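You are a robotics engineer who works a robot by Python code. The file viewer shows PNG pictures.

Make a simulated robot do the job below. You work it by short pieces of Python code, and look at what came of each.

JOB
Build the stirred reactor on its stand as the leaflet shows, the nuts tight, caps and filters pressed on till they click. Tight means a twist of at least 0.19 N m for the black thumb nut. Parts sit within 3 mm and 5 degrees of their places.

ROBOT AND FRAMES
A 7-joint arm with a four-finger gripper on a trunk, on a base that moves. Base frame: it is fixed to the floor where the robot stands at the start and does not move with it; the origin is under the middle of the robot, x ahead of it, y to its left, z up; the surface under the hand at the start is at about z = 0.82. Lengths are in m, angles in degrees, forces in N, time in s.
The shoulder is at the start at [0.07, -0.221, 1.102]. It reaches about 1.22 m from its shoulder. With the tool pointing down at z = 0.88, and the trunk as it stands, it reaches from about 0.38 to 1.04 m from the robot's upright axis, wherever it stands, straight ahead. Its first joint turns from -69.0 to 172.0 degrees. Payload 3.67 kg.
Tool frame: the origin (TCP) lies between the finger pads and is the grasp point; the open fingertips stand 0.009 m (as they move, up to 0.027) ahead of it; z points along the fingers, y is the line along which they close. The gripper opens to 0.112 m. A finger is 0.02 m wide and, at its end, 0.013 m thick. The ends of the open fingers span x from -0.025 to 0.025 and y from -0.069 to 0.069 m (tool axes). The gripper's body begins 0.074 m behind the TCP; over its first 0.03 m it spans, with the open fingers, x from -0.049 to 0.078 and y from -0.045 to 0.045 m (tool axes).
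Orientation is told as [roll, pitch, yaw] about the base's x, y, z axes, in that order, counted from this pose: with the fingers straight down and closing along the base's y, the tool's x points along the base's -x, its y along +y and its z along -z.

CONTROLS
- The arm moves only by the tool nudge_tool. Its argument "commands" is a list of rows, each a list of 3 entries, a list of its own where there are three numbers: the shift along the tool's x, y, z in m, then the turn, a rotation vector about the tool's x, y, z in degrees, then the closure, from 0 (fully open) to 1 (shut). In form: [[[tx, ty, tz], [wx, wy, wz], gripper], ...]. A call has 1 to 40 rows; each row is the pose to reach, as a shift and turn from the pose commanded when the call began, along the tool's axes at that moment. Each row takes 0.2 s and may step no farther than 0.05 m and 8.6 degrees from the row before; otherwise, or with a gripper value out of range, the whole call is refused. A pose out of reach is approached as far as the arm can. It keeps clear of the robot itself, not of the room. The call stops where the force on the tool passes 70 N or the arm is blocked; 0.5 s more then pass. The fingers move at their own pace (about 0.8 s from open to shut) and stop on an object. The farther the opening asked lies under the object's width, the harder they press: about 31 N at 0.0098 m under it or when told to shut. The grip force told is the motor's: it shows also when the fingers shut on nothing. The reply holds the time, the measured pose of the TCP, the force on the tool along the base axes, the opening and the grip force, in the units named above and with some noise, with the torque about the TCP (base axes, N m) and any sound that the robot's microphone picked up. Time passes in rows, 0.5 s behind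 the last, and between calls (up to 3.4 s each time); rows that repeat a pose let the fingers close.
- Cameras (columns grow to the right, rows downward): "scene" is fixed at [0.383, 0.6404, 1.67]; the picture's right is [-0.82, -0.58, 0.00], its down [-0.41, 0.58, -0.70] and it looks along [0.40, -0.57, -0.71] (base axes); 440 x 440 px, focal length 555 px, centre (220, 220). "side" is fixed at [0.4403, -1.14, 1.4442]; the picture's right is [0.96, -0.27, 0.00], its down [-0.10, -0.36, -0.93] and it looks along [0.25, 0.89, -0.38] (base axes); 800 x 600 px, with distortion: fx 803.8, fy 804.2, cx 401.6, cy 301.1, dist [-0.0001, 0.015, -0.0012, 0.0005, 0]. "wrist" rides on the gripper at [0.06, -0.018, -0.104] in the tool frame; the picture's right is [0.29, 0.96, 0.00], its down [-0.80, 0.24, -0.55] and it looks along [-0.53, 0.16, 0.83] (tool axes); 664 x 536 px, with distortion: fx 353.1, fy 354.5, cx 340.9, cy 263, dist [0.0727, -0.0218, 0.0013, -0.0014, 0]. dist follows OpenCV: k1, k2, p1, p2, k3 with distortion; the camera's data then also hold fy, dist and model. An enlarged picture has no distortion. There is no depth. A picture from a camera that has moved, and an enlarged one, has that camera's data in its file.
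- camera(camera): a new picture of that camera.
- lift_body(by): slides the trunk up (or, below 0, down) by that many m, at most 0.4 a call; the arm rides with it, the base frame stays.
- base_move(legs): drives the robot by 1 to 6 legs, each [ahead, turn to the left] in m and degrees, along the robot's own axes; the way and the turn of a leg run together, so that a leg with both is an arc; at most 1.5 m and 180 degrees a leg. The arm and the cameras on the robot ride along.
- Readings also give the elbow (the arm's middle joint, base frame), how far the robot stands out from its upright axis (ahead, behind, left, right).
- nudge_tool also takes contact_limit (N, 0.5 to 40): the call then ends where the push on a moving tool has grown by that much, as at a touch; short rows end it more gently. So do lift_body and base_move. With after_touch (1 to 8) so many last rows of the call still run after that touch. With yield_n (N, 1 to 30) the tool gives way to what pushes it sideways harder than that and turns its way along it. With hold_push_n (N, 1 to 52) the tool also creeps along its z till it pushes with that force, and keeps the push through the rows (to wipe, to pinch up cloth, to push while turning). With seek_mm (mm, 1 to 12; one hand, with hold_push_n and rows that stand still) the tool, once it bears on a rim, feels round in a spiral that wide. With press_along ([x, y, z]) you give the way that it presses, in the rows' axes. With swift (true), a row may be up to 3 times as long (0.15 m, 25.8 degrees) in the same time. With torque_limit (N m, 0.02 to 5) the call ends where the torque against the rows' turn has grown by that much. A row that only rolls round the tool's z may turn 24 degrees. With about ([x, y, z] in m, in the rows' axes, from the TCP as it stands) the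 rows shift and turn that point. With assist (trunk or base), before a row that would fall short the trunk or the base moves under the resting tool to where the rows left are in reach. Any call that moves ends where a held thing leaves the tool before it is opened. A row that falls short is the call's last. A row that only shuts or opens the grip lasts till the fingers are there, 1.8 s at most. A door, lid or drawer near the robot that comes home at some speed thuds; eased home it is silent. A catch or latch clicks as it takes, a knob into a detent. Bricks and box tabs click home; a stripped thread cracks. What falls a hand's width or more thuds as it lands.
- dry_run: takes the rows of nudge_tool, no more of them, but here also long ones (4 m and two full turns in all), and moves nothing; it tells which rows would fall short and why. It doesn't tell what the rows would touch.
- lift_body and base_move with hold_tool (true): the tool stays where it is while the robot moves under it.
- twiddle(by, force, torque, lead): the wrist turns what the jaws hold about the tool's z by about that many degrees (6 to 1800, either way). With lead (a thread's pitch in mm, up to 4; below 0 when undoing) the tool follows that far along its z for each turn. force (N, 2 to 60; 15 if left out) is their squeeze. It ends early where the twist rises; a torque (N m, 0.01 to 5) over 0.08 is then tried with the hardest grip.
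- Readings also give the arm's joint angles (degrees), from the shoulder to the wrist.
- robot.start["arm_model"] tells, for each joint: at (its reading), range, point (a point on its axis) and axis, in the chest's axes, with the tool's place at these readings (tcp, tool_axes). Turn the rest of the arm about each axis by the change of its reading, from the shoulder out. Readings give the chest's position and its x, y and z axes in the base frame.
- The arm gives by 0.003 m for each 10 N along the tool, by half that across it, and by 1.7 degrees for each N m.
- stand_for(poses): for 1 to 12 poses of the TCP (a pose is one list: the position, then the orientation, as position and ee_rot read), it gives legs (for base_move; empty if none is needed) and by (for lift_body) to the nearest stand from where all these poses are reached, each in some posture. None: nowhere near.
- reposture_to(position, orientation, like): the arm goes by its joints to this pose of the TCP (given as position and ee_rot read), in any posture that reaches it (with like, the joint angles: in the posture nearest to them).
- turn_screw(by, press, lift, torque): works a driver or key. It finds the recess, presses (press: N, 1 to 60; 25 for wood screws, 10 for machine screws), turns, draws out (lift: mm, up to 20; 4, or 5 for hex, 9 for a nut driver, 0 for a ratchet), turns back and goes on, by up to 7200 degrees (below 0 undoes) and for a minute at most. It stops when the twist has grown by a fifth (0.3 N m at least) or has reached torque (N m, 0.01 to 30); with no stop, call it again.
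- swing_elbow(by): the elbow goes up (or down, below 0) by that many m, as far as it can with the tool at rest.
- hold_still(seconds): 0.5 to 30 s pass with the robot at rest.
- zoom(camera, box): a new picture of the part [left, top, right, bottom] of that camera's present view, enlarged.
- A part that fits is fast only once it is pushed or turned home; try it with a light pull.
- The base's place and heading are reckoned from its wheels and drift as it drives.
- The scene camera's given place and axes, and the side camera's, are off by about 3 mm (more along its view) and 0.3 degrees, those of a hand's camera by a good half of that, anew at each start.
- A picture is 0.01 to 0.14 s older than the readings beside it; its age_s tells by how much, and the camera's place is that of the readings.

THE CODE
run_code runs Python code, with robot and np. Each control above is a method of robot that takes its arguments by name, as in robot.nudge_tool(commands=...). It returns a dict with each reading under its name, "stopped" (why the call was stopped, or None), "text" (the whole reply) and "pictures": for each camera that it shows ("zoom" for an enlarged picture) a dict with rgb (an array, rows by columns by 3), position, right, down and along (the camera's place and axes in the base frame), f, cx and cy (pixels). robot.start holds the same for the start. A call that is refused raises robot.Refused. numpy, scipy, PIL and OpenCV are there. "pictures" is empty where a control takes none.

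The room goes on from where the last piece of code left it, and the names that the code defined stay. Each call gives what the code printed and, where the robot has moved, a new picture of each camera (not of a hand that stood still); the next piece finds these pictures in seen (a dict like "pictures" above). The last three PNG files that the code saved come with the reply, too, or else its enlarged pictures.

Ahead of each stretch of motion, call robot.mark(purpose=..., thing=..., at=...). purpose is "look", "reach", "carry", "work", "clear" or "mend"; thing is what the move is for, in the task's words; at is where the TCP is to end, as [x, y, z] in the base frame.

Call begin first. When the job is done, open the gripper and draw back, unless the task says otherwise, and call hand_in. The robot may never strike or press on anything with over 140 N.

Request:
begin()

```text
The code runs in /workdir/runs/start0.
time: 0.0
position: [0.4329, 0.3197, 1.1536]
ee_rot: [0.0, 0.0, 0.0]
contact_force: [0.1, -0.4, -0.1]
ft_torque: [0.03, 0.02, 0.0]
width: 0.1119
grip_force: 0.0
joint angles: [121.7, -3.3, 94.7, 98.8, 121.6, 87.6, -77.2]
elbow: [0.5077, -0.1575, 1.3757]
trunk travel left (down, up): [-0.55, 0.29]
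robot x, y, heading: [0.0024, -0.0005, -0.0]
stands out: [0.598, 0.28, 0.398, 0.3]
chest position: [0.0001, 0.0001, 1.1016]
chest axes: [[1.0, 0.0, -0.0002], [0.0, 1.0, 0.0001], [0.0002, -0.0001, 1.0]]
at 0 s; pictures: scene, wrist, side
```

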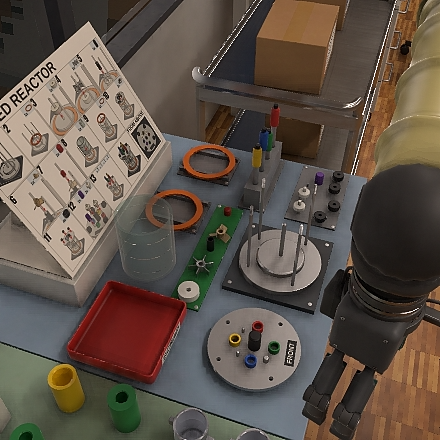

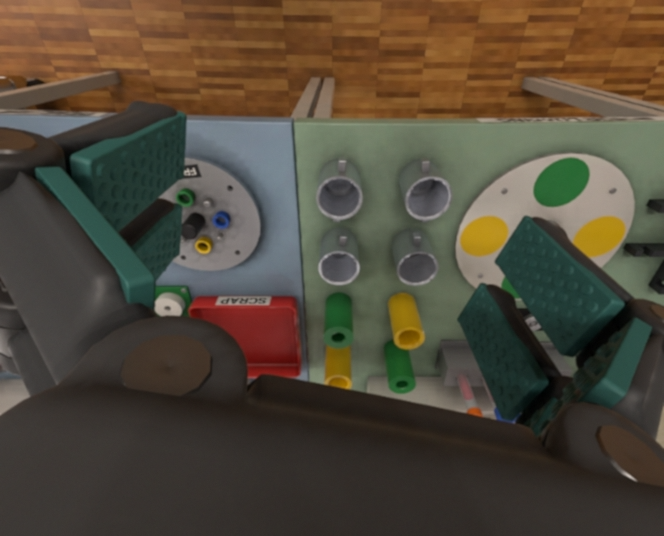

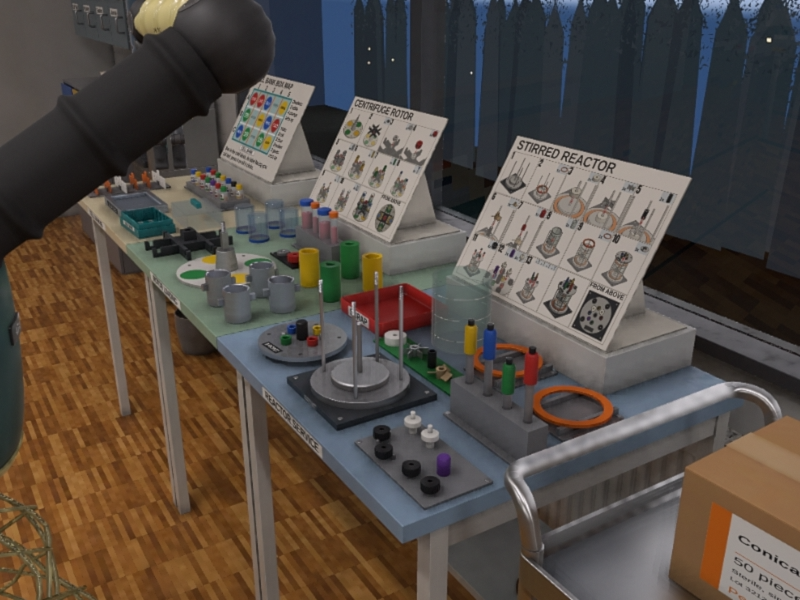

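```python
import numpy as np, cv2
from PIL import Image
print(robot.start.keys())
print(robot.start['arm_model'])
for k,v in robot.start['pictures'].items():
    print(k,{a:(b if a!='rgb' else b.shape) for a,b in v.items()})
def Z(cam,box,name=None):
    r=robot.zoom(camera=cam,box=box)
    p=r['pictures']['zoom']
    if name: Image.fromarray(p['rgb']).save(name)
    return p
p=Z('side',[450,125,700,360],'a.png');print({a:(b if a!='rgb' else b.shape) for a,b in p.items()})
p=Z('scene',[0,20,180,290],'b.png')
```

```text
dict_keys(['stopped', 'text', 'time', 'position', 'ee_rot', 'contact_force', 'ft_torque', 'width', 'grip_force', 'joint angles', 'elbow', 'trunk travel left (down, up)', 'robot x, y, heading', 'stands out', 'chest position', 'chest axes', 'pictures', 'arm_model'])
{'at': [121.65, -3.3, 94.68, 98.84, 121.58, 87.59, -77.17], 'range': [[-66.0, 170.0], [-23.0, 147.0], [-147.0, 147.0], [2.0, 144.0], [-164.0, 164.0], [-115.0, 115.0], [-172.0, 172.0]], 'point': [[0.0698, -0.1361, 0.0001], [0.0698, -0.2214, 0.0001], [0.2024, -0.2124, 0.0819], [0.5083, -0.1551, 0.2741], [0.5046, 0.0022, 0.2868], [0.4324, 0.3202, 0.2732], [0.4324, 0.3202, 0.2182]], 'axis': [[0.0, -1.0, 0.0001], [0.5249, 0.0, -0.8511], [0.8497, 0.0575, 0.5241], [-0.5192, -0.0813, 0.8508], [-0.2211, 0.9744, -0.0418], [-0.9752, -0.2213, -0.0008], [0.0007, 0.0004, -1.0]], 'slides': [False, False, False, False, False, False, False], 'tcp': [0.4325, 0.3203, 0.0517], 'tool_axes': [[-1.0, 0.0008, -0.0007], [0.0008, 1.0, 0.0004], [0.0007, 0.0004, -1.0]]}
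scene {'position': array([0.383 , 0.6404, 1.67  ]), 'right': array([-0.8169, -0.5767,  0.    ]), 'down': array([-0.4117,  0.5832, -0.7003]), 'along': array([ 0.4039, -0.5721, -0.7139]), 'f': 554.8, 'cx': 220.0, 'cy': 220.0, 'age_s': 0.085, 'rgb': (440, 440, 3)}
wrist {'position': array([0.3718, 0.3021, 1.2574]), 'right': array([-0.2869,  0.9579,  0.001 ]), 'down': array([0.7979, 0.2384, 0.5537]), 'along': array([ 0.5302,  0.1597, -0.8327]), 'f': 353.1, 'cx': 340.9, 'cy': 263.0, 'fy': 354.5, 'dist': array([ 0.0727, -0.0218,  0.0013, -0.0014,  0.    ]), 'model': 'radial', 'age_s': 0.028, 'rgb': (536, 664, 3)}
side {'position': array([ 0.4403, -1.14  ,  1.4442]), 'right': array([ 0.9624, -0.2716,  0.    ]), 'down': array([-0.102 , -0.3614, -0.9268]), 'along': array([ 0.2517,  0.892 , -0.3755]), 'f': 803.8, 'cx': 401.6, 'cy': 301.1, 'fy': 804.2, 'dist': array([-0.0001,  0.015 , -0.0012,  0.0005,  0.    ]), 'model': 'radial', 'age_s': 0.105, 'rgb': (600, 800, 3)}
{'position': array([ 0.4403, -1.14  ,  1.4442]), 'right': array([ 0.9624, -0.2716,  0.    ]), 'down': array([-0.102 , -0.3614, -0.9268]), 'along': array([ 0.2517,  0.892 , -0.3755]), 'f': 2059.2, 'cx': -43.9, 'cy': 450.4, 'age_s': 0.105, 'rgb': (602, 800, 3)}
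at 0 s; pictures: a.png, b.png
```

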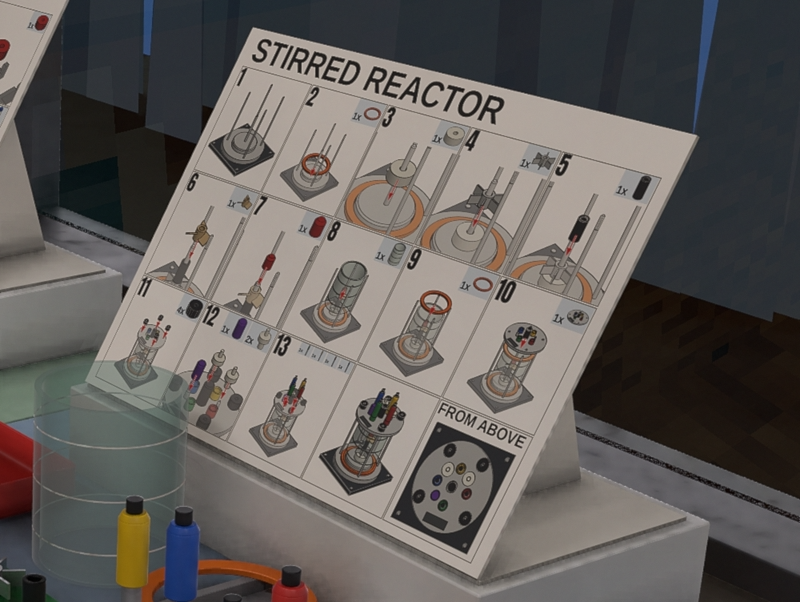

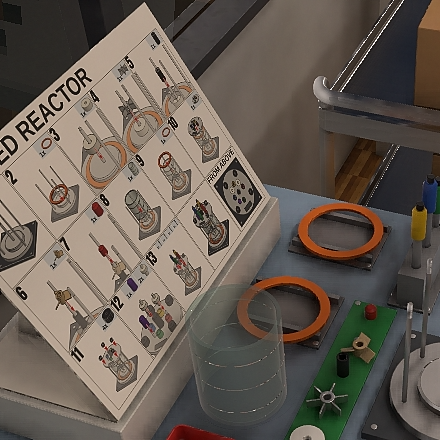

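```python
p=Z('side',[490,150,600,232],'a.png')
p=Z('side',[580,165,690,250],'b.png')
p=Z('side',[455,215,565,300],'c.png')
```

```text
at 0 s; pictures: a.png, b.png, c.png
```

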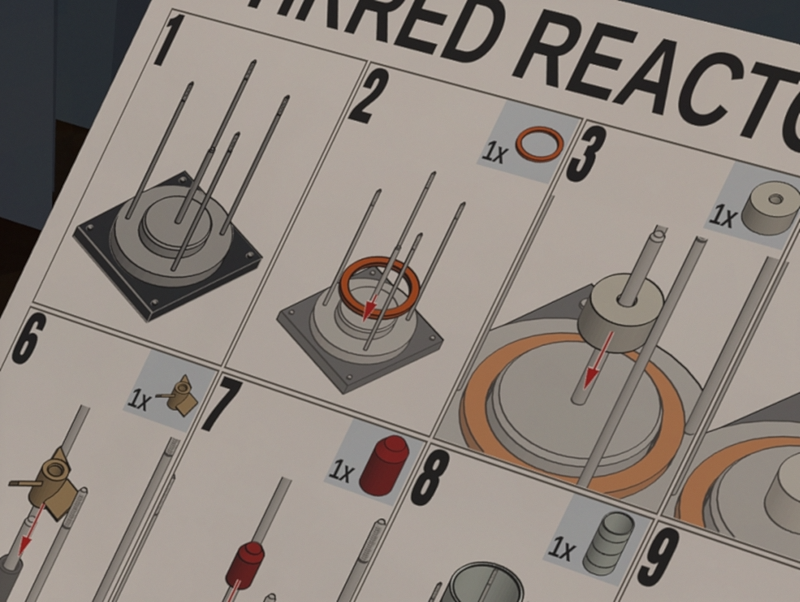

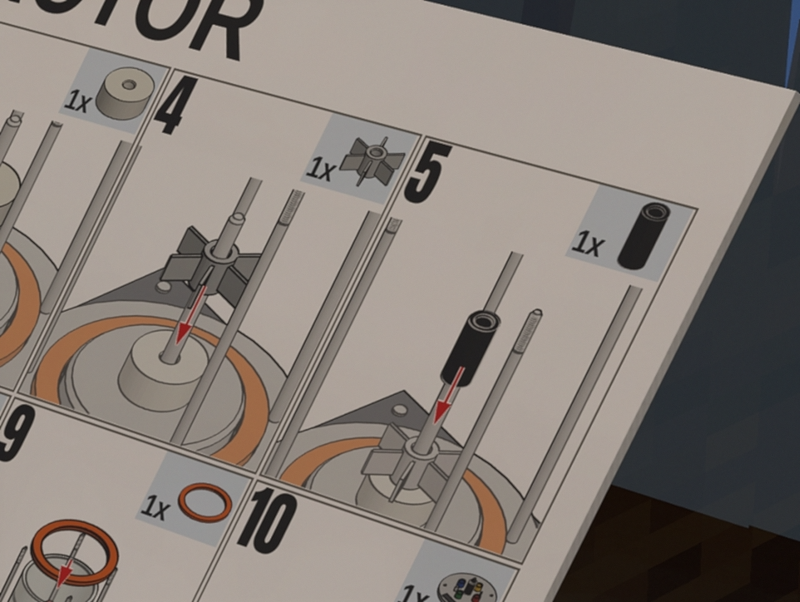

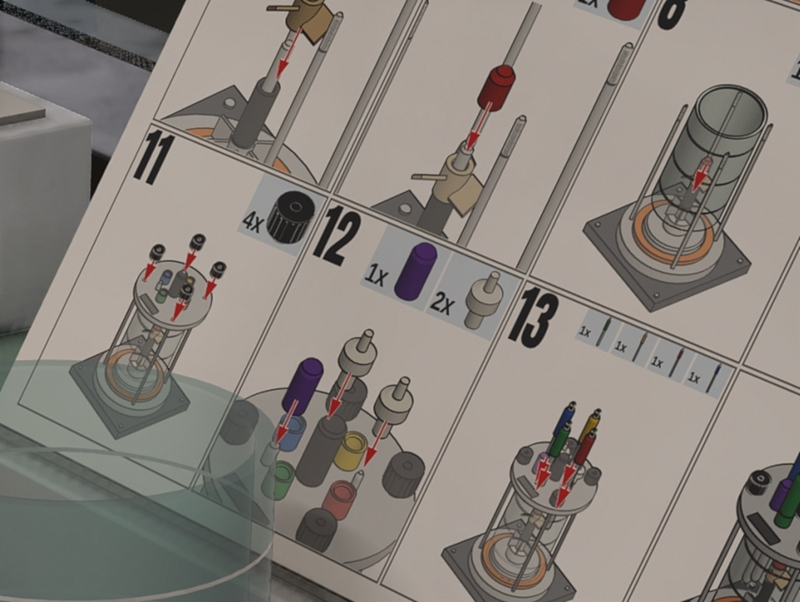

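```python
p=Z('side',[530,215,640,300],'a.png')
p=Z('side',[535,270,635,350],'b.png')
p=Z('side',[460,240,560,315],'c.png')
```

```text
at 0 s; pictures: a.png, b.png, c.png
```

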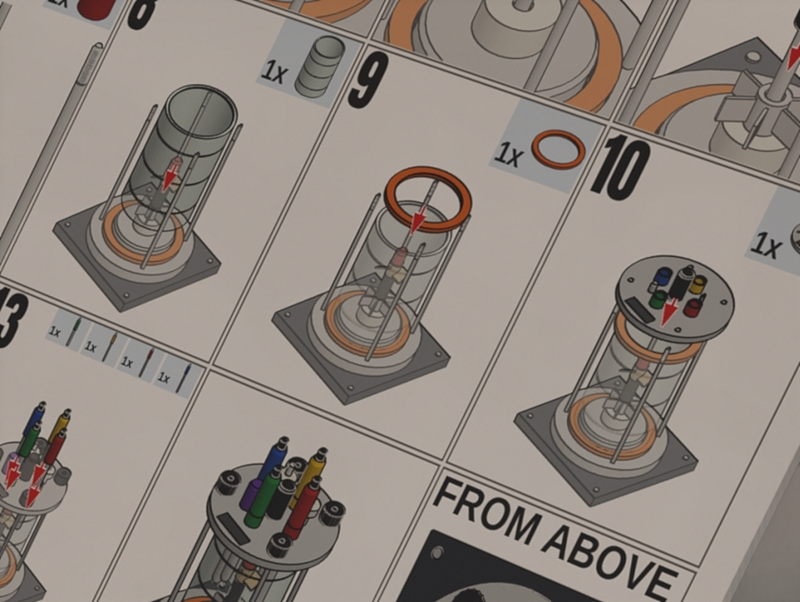

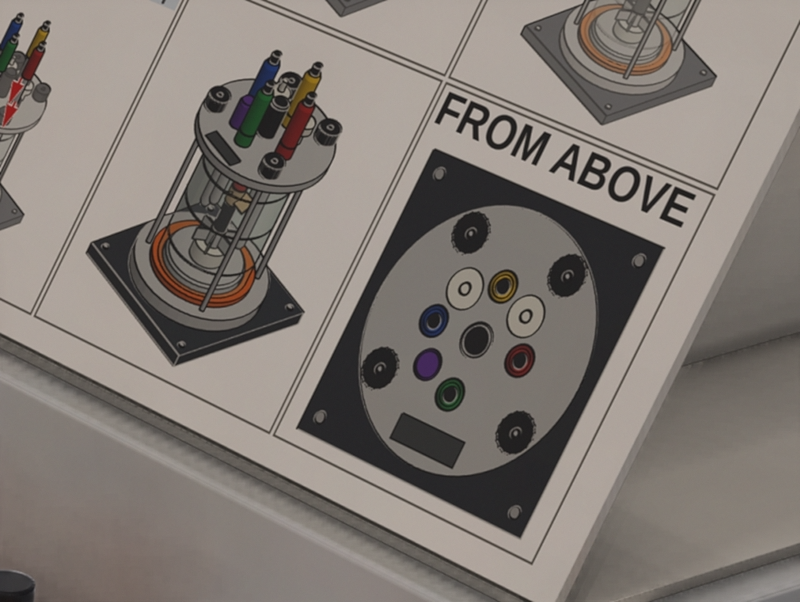

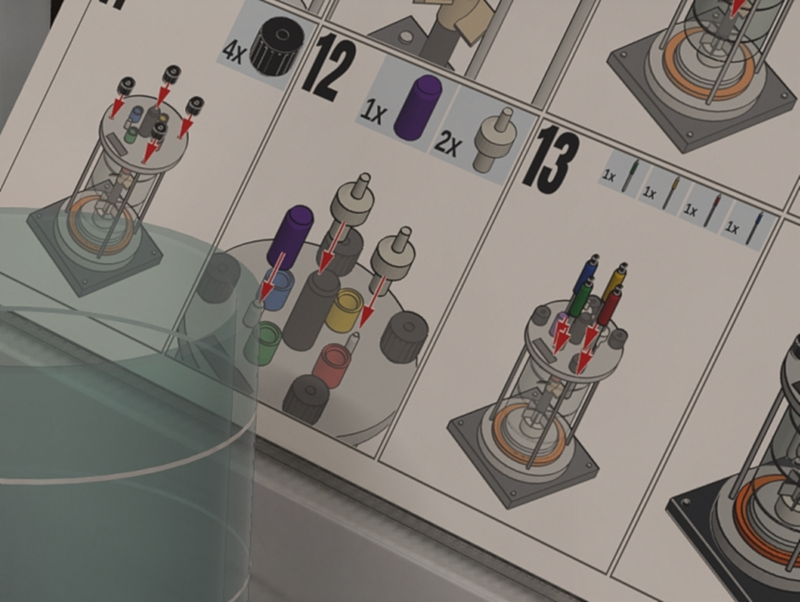

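```python
p=Z('side',[250,260,450,430],'a.png')
p=Z('side',[350,400,500,512],'b.png')
p=Z('side',[430,290,630,460],'c.png')
```

```text
at 0 s; pictures: a.png, b.png, c.png
```

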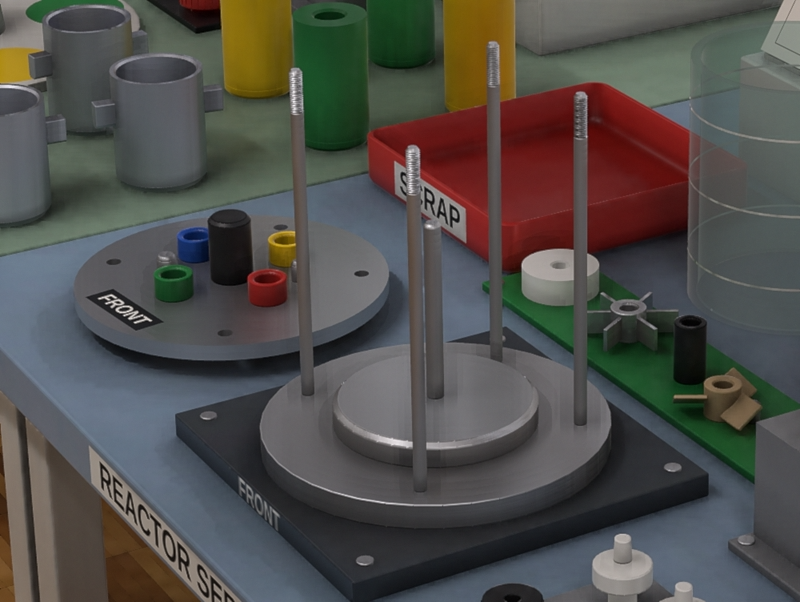

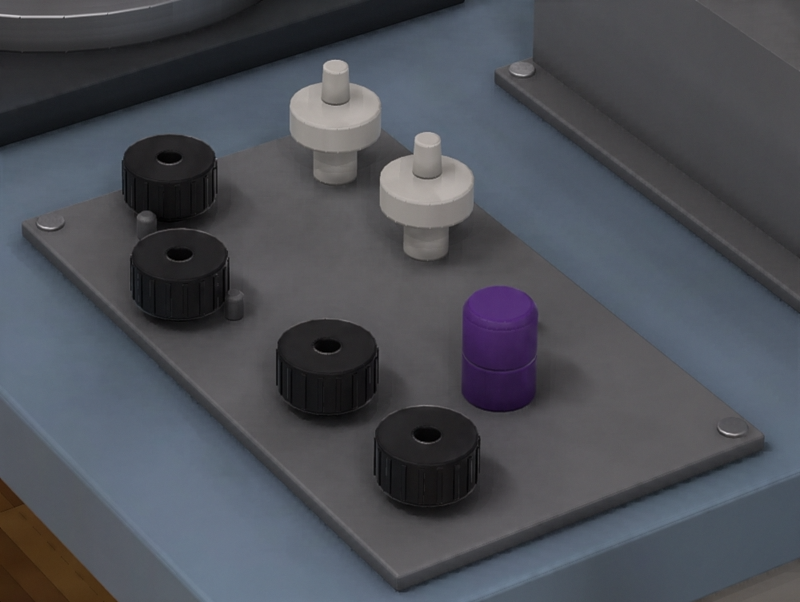

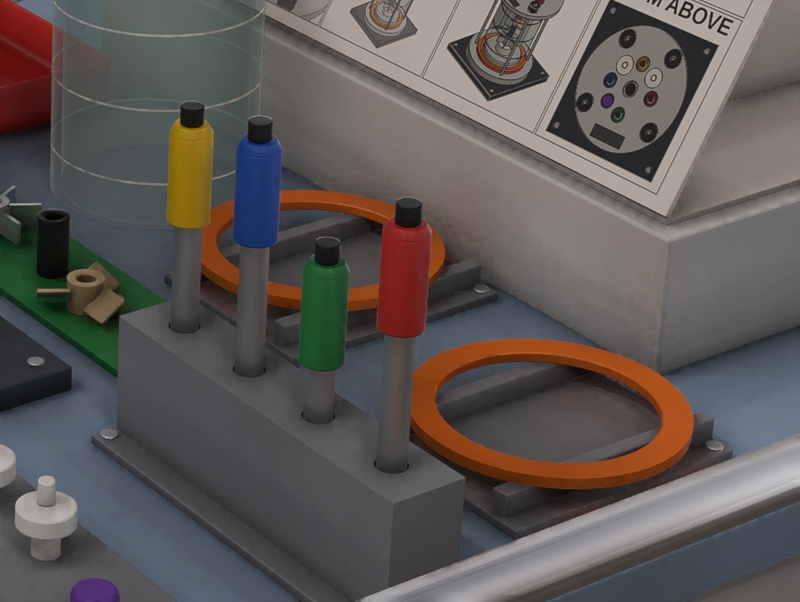

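```python
p=Z('scene',[200,300,310,410],'a.png')
p=Z('scene',[160,200,260,310],'b.png')
p=Z('scene',[220,190,340,320],'c.png')
```

```text
at 0 s; pictures: a.png, b.png, c.png
```

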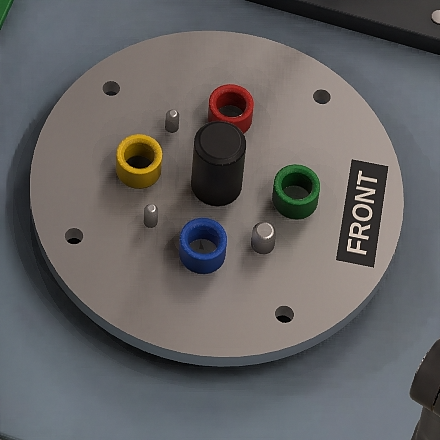

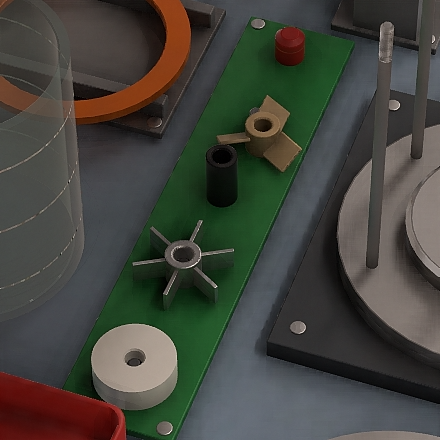

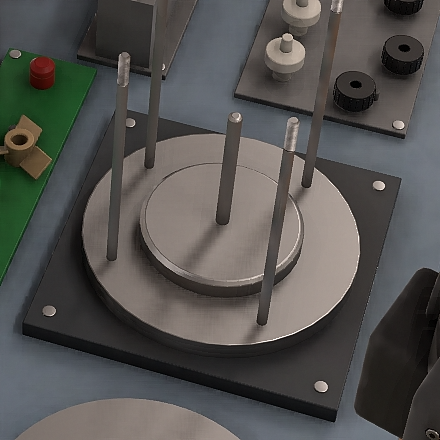

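```python
import pickle, os
from scipy.spatial.transform import Rotation as Rot
from scipy.optimize import least_squares
PICS={}
def Z(cam,box,name=None,show=True):
    r=robot.zoom(camera=cam,box=[int(round(b)) for b in box])
    p=r['pictures']['zoom']; p['cam']=cam
    p['tcp']=r.get('position'); p['rot']=r.get('ee_rot')
    if name:
        PICS[name]=p
        if show: Image.fromarray(p['rgb']).save(name+'.png')
    return p
def camR(p):
    R=np.array([p['right'],p['down'],p['along']],float)
    U,S,Vt=np.linalg.svd(R); return U@Vt
def ray(p,uv):
    u,v=uv
    if 'dist' in p and p.get('dist') is not None:
        K=np.array([[p['f'],0,p['cx']],[0,p.get('fy',p['f']),p['cy']],[0,0,1]],float)
        x,y=cv2.undistortPoints(np.array([[[u,v]]],float),K,np.array(p['dist'],float))[0,0]
    else:
        x=(u-p['cx'])/p['f']; y=(v-p['cy'])/p.get('fy',p['f'])
    d=camR(p).T@np.array([x,y,1.0]); return np.array(p['position'],float),d/np.linalg.norm(d)
def proj(p,X):
    X=np.atleast_2d(np.array(X,float)); c=(X-p['position'])@camR(p).T
    x=c[:,0]/c[:,2]; y=c[:,1]/c[:,2]
    if 'dist' in p and p.get('dist') is not None:
        k1,k2,p1,p2,k3=p['dist']; r2=x*x+y*y; g=1+k1*r2+k2*r2*r2+k3*r2**3
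        x,y=x*g+2*p1*x*y+p2*(r2+2*x*x), y*g+p1*(r2+2*y*y)+2*p2*x*y
    return np.c_[p['f']*x+p['cx'],p.get('fy',p['f'])*y+p['cy']]
def tri(obs):
    A=np.zeros((3,3));b=np.zeros(3);rs=[]
    for p,uv in obs:
        if isinstance(p,str): p=PICS[p]
        o,d=ray(p,uv);M=np.eye(3)-np.outer(d,d);A+=M;b+=M@o;rs.append((o,M))
    X=np.linalg.solve(A,b); return X,[round(1000*np.linalg.norm(M@(X-o)),2) for o,M in rs]
def onz(p,uv,z):
    if isinstance(p,str): p=PICS[p]
    o,d=ray(p,uv); return o+d*(z-o[2])/d[2]
np.set_printoptions(precision=4,suppress=True,linewidth=160)
r=robot.zoom(camera='scene',box=[220,190,340,320]);print(r.keys(), r['text'])
for n,c,b in [('s1','side',[280,260,440,380]),('s2','side',[280,325,440,435])]:
    Z(c,b,n)
p=Z('scene',[225,185,335,295],'c1',show=False)
Image.fromarray(p['rgb']).resize((880,880),Image.LANCZOS).save('c1.png')
```

```text
dict_keys(['stopped', 'text', '3.38 times; it has an f, cx and cy of its own', 'pictures']) 3.38 times; it has an f, cx and cy of its own
at 0 s; pictures: s1.png, s2.png, c1.png
```

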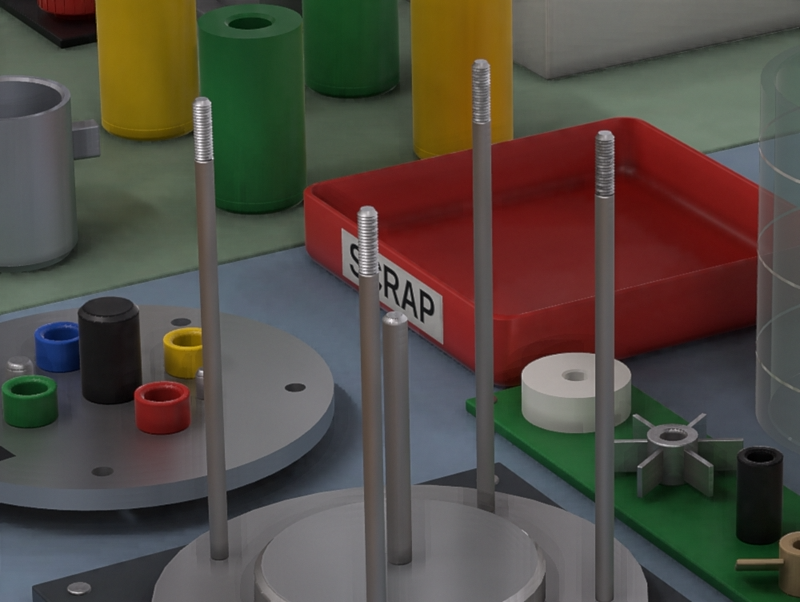

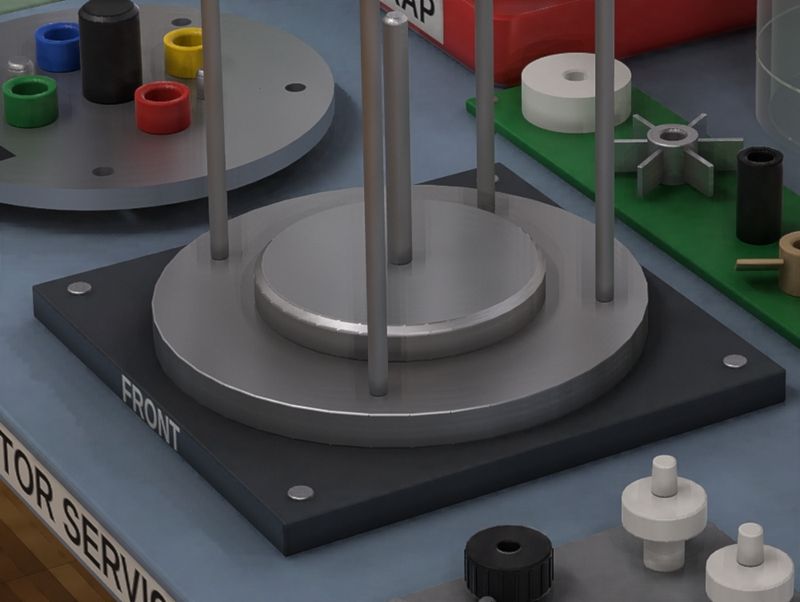

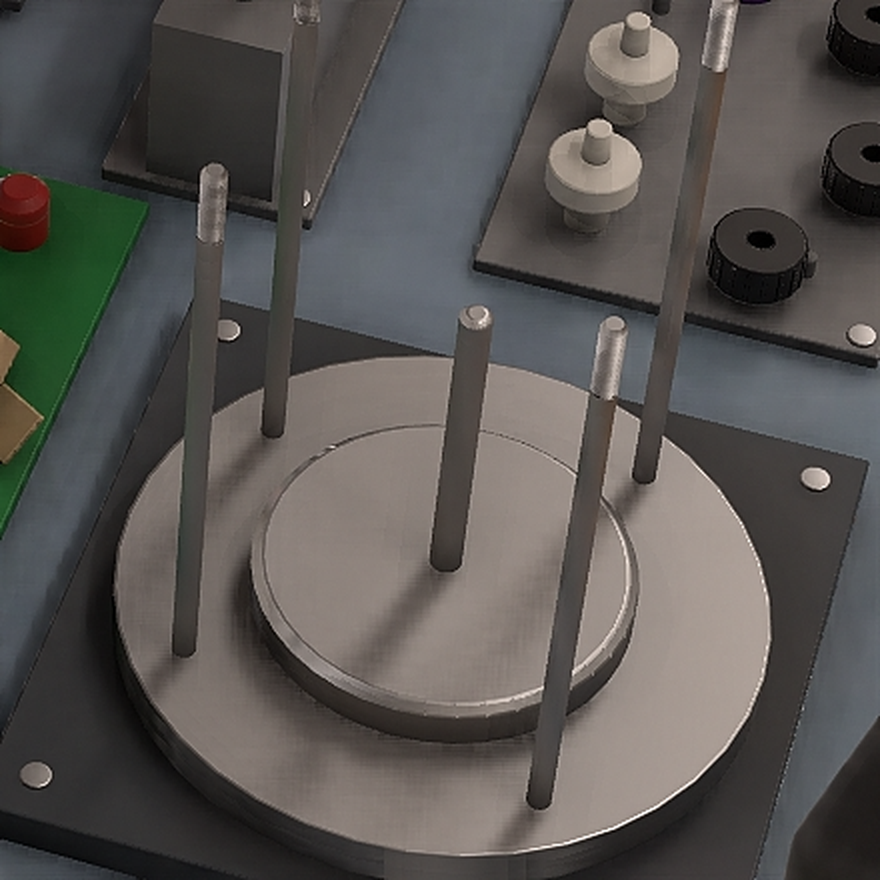

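```python
def up(p,k):
    q=dict(p); h,w=p['rgb'].shape[:2]
    q['rgb']=np.array(Image.fromarray(p['rgb']).resize((int(w*k),int(h*k)),Image.LANCZOS))
    q['f']=p['f']*k; q['cx']=p['cx']*k; q['cy']=p['cy']*k
    if 'fy' in p: q['fy']=p['fy']*k
    return q
def ZZ(cam,box,name,k=None,show=True):
    p=Z(cam,box)
    if k is None: k={'scene':2,'side':1,'wrist':1.5}[cam]
    if k!=1: p=up(p,k)
    PICS[name]=p
    if show: Image.fromarray(p['rgb']).save(name+'.png')
    return p
PICS['c1']=up(PICS['c1'],2)
pairs={
'shaft_top':[('s1',(395,314)),('c1',(477,314))],
'shaft_bot':[('s2',(400,259)),('c1',(446,561))],
'FL_top':[('s1',(202,99)),('c1',(614,324))],
'FL_bot':[('s2',(220,256)),('c1',(539,800))],
'BL_top':[('s1',(481,62)),('c1',(214,171))],
'BL_bot':[('s2',(486,208)),('c1',(184,649))],
'FR_bot':[('s2',(378,392)),('c1',(645,476))],
'BR_bot':[('s2',(605,298)),('c1',(273,431))],
'scr_FR':[('s2',(300,492)),('c1',(815,478))],
'scr_BR':[('s2',(735,360)),('c1',(227,329))],
'filt1':[('s2',(664,460)),('c1',(600,127))],
'filt2':[('s2',(750,528)),('c1',(638,20))],
'nut1':[('s2',(508,546)),('c1',(761,240))],
}
for k,o in pairs.items(): print(k,*tri(o))
ZZ('scene',[270,155,355,240],'c2');ZZ('scene',[225,95,325,215],'c3');ZZ('scene',[135,135,245,245],'c4')
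```

```text
shaft_top [ 0.6923 -0.005   0.9381] [np.float64(1.52), np.float64(1.52)]
shaft_bot [ 0.6924 -0.0049  0.8517] [np.float64(1.73), np.float64(1.73)]
FL_top [0.6408 0.0362 1.0007] [np.float64(1.55), np.float64(1.55)]
FL_bot [0.6409 0.0366 0.8395] [np.float64(1.88), np.float64(1.88)]
BL_top [0.7339 0.0461 1.0007] [np.float64(1.69), np.float64(1.69)]
BL_bot [0.734  0.0468 0.8399] [np.float64(1.88), np.float64(1.88)]
FR_bot [ 0.6707 -0.0676  0.8395] [np.float64(1.72), np.float64(1.72)]
BR_bot [ 0.7551 -0.0264  0.8395] [np.float64(1.74), np.float64(1.74)]
scr_FR [ 0.6389 -0.1016  0.8282] [np.float64(1.8), np.float64(1.8)]
scr_BR [ 0.7892 -0.0587  0.8288] [np.float64(1.8), np.float64(1.8)]
filt1 [ 0.7362 -0.1571  0.8548] [np.float64(1.6), np.float64(1.6)]
filt2 [ 0.7487 -0.2002  0.8547] [np.float64(1.54), np.float64(1.54)]
nut1 [ 0.6878 -0.1618  0.8364] [np.float64(1.61), np.float64(1.61)]
at 0 s; pictures: c2.png, c3.png, c4.png
```

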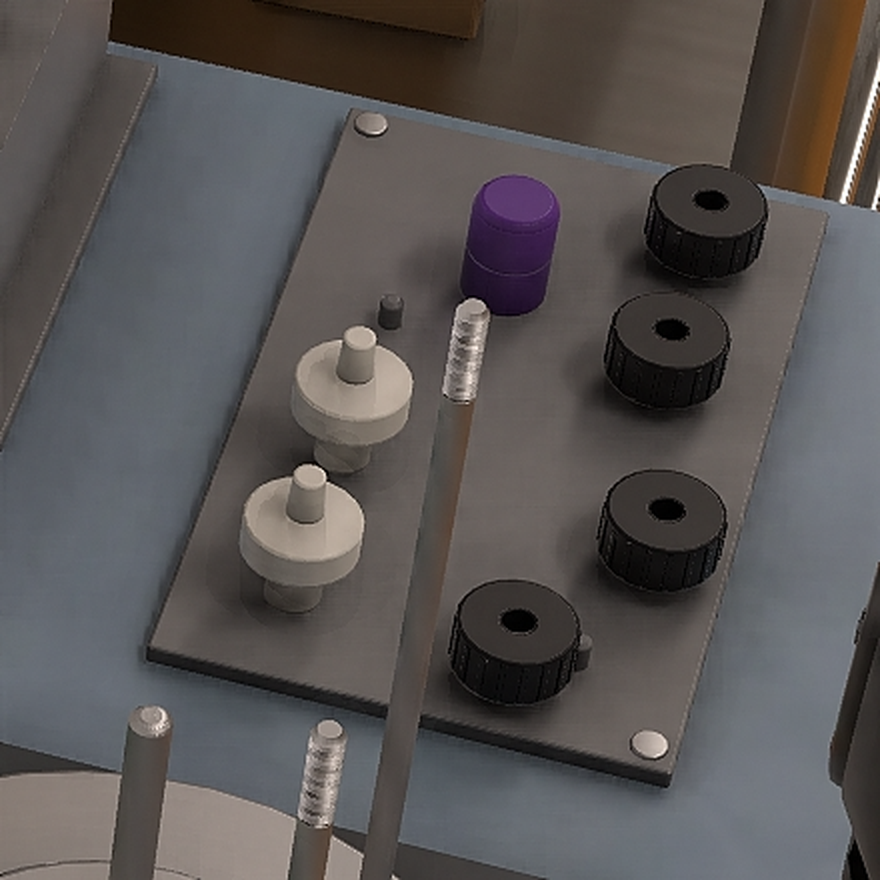

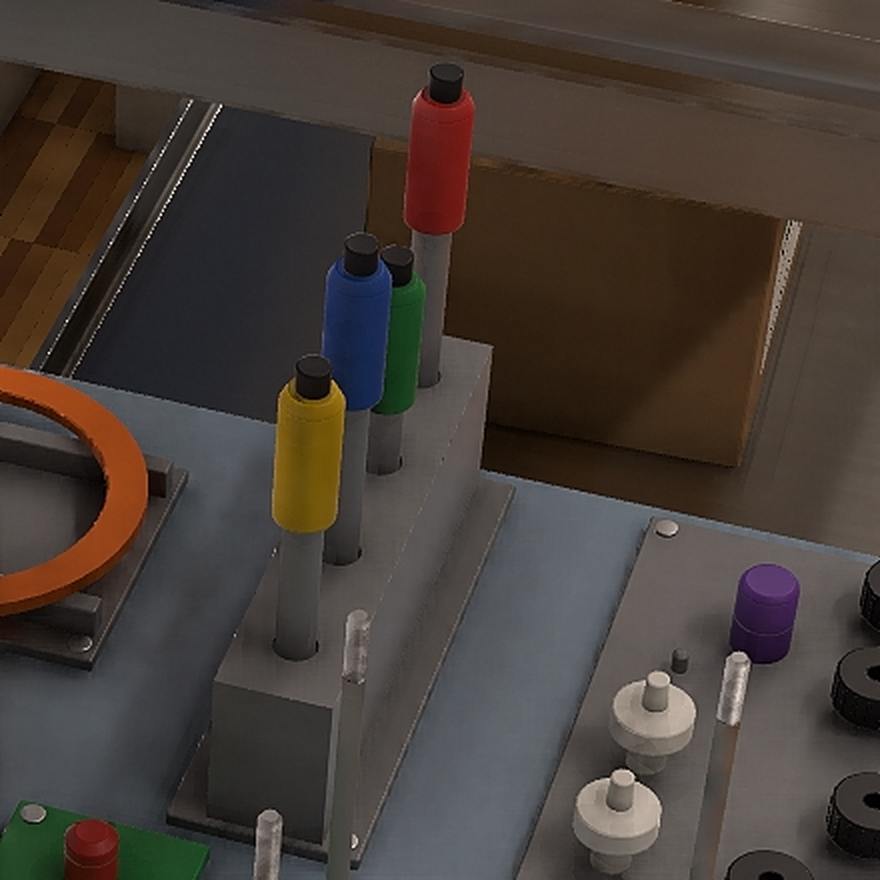

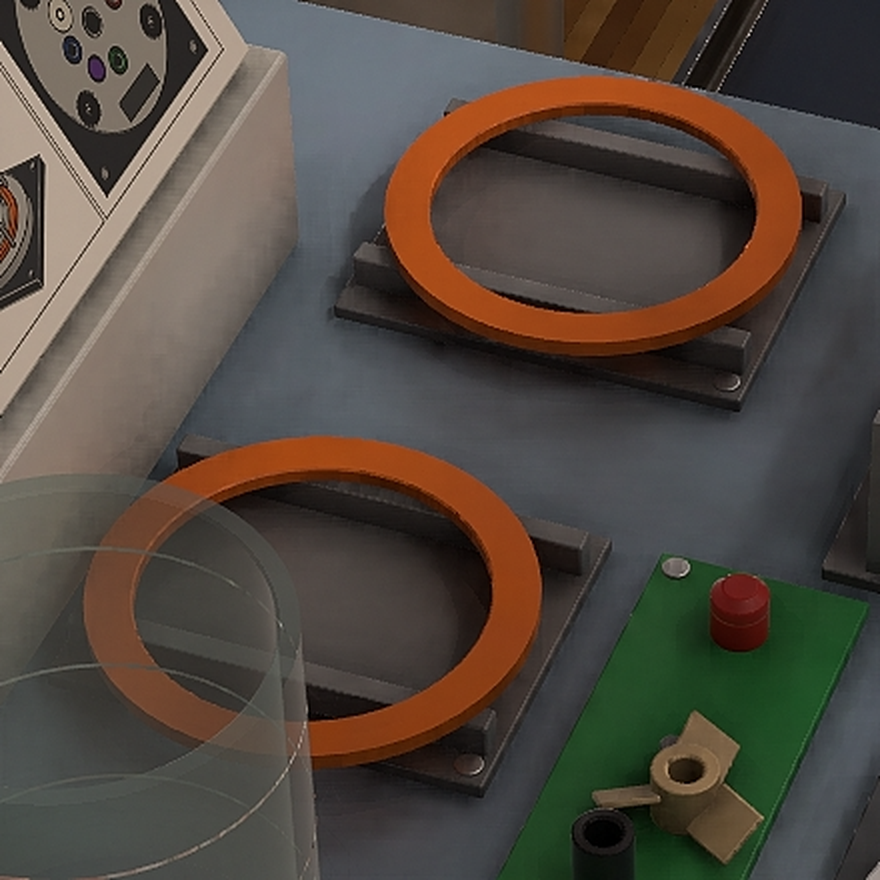

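```python
ZZ('side',[462,330,622,440],'s3');ZZ('side',[440,312,590,432],'s4');ZZ('side',[350,402,495,510],'s5')
```

```text
at 0 s; pictures: s3.png, s4.png, s5.png
```

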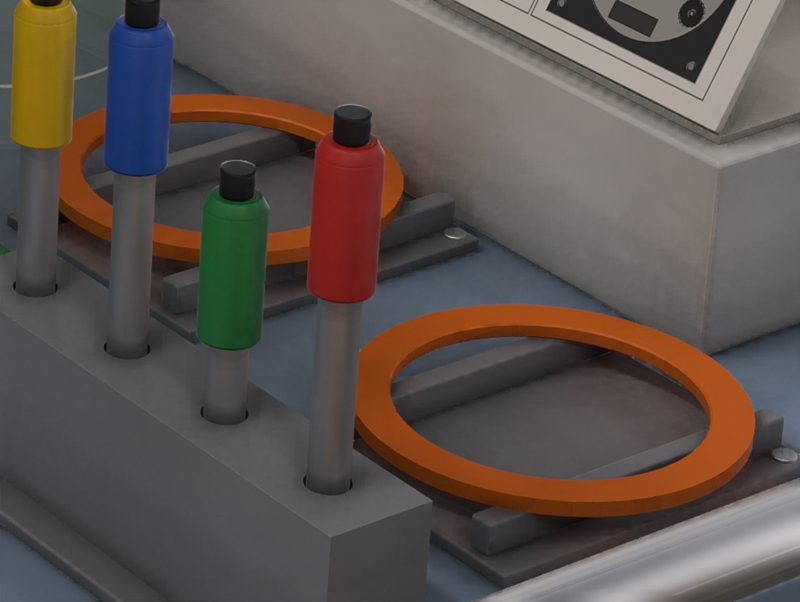

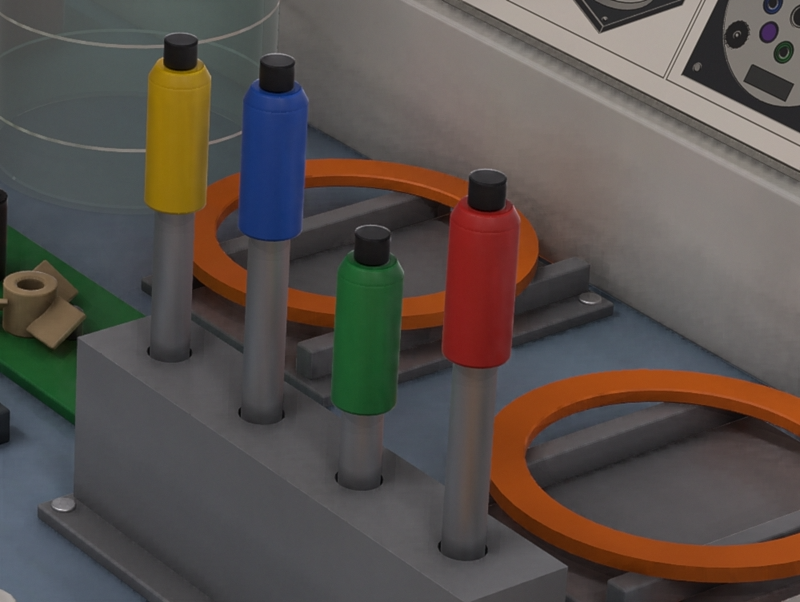

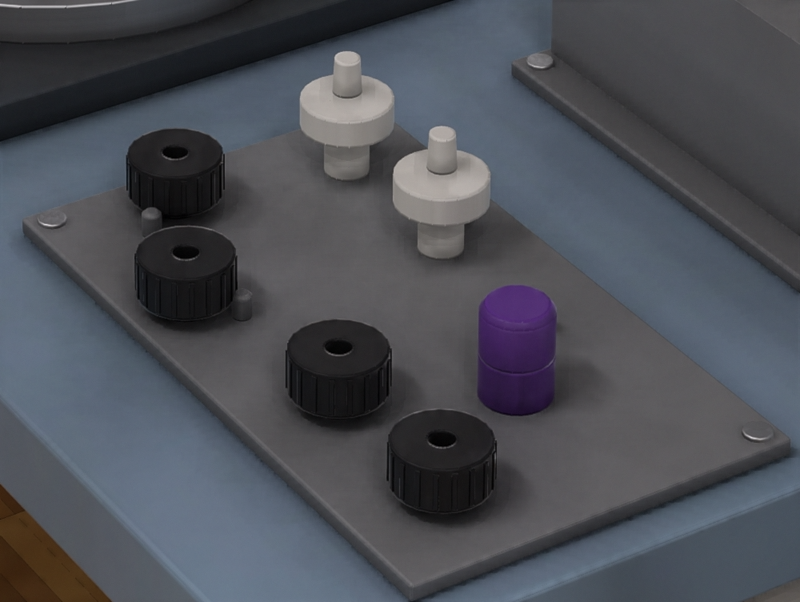

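```python
ZZ('side',[245,295,378,395],'s6');ZZ('side',[370,305,503,405],'s7');ZZ('side',[400,255,533,365],'s8')
```

```text
at 0 s; pictures: s6.png, s7.png, s8.png
```

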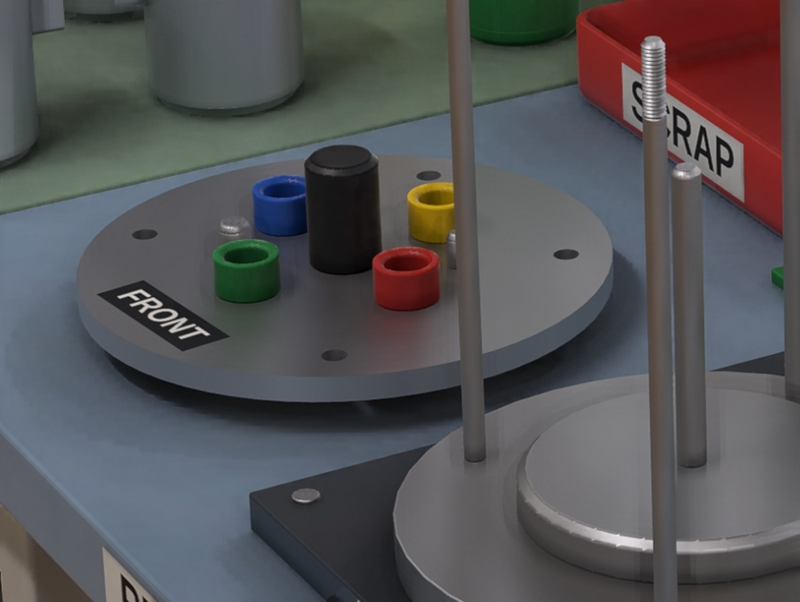

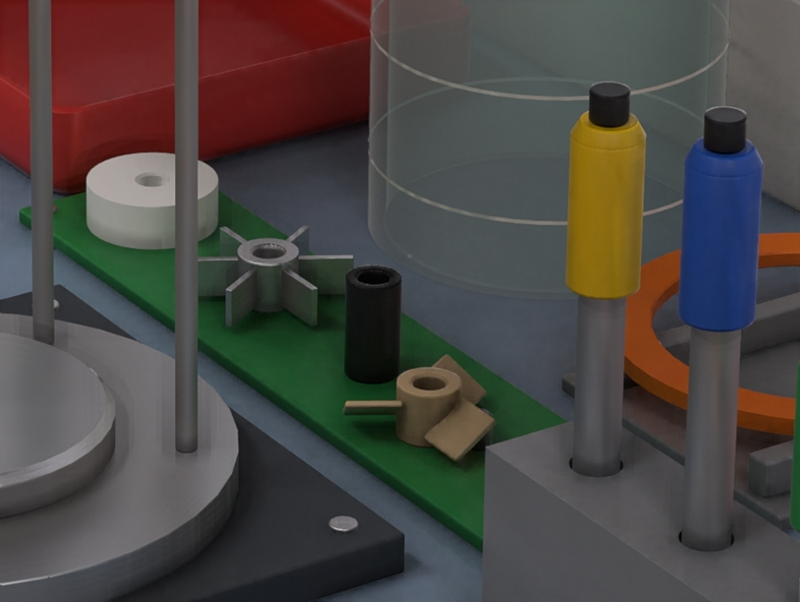

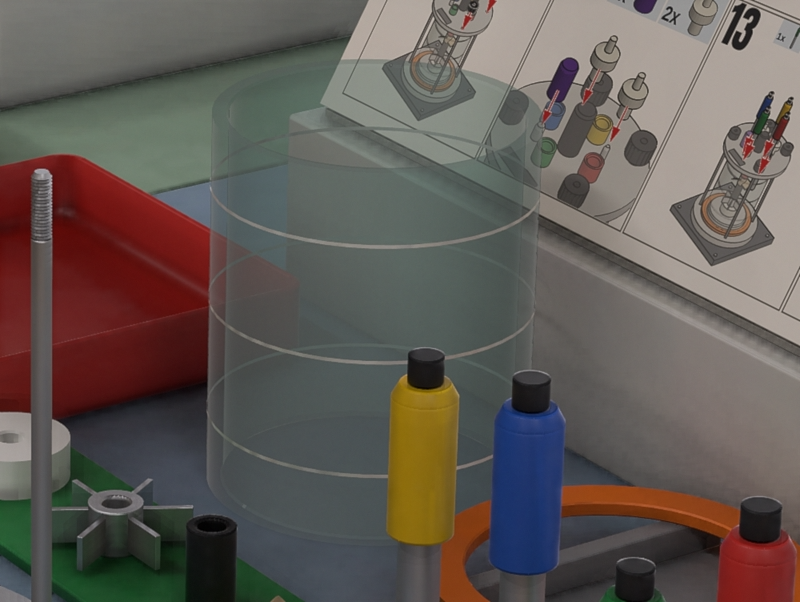

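```python
ZZ('scene',[200,300,305,400],'c5');ZZ('scene',[155,205,255,305],'c6');ZZ('scene',[95,185,200,290],'c7')
```

```text
at 0 s; pictures: c5.png, c6.png, c7.png
```

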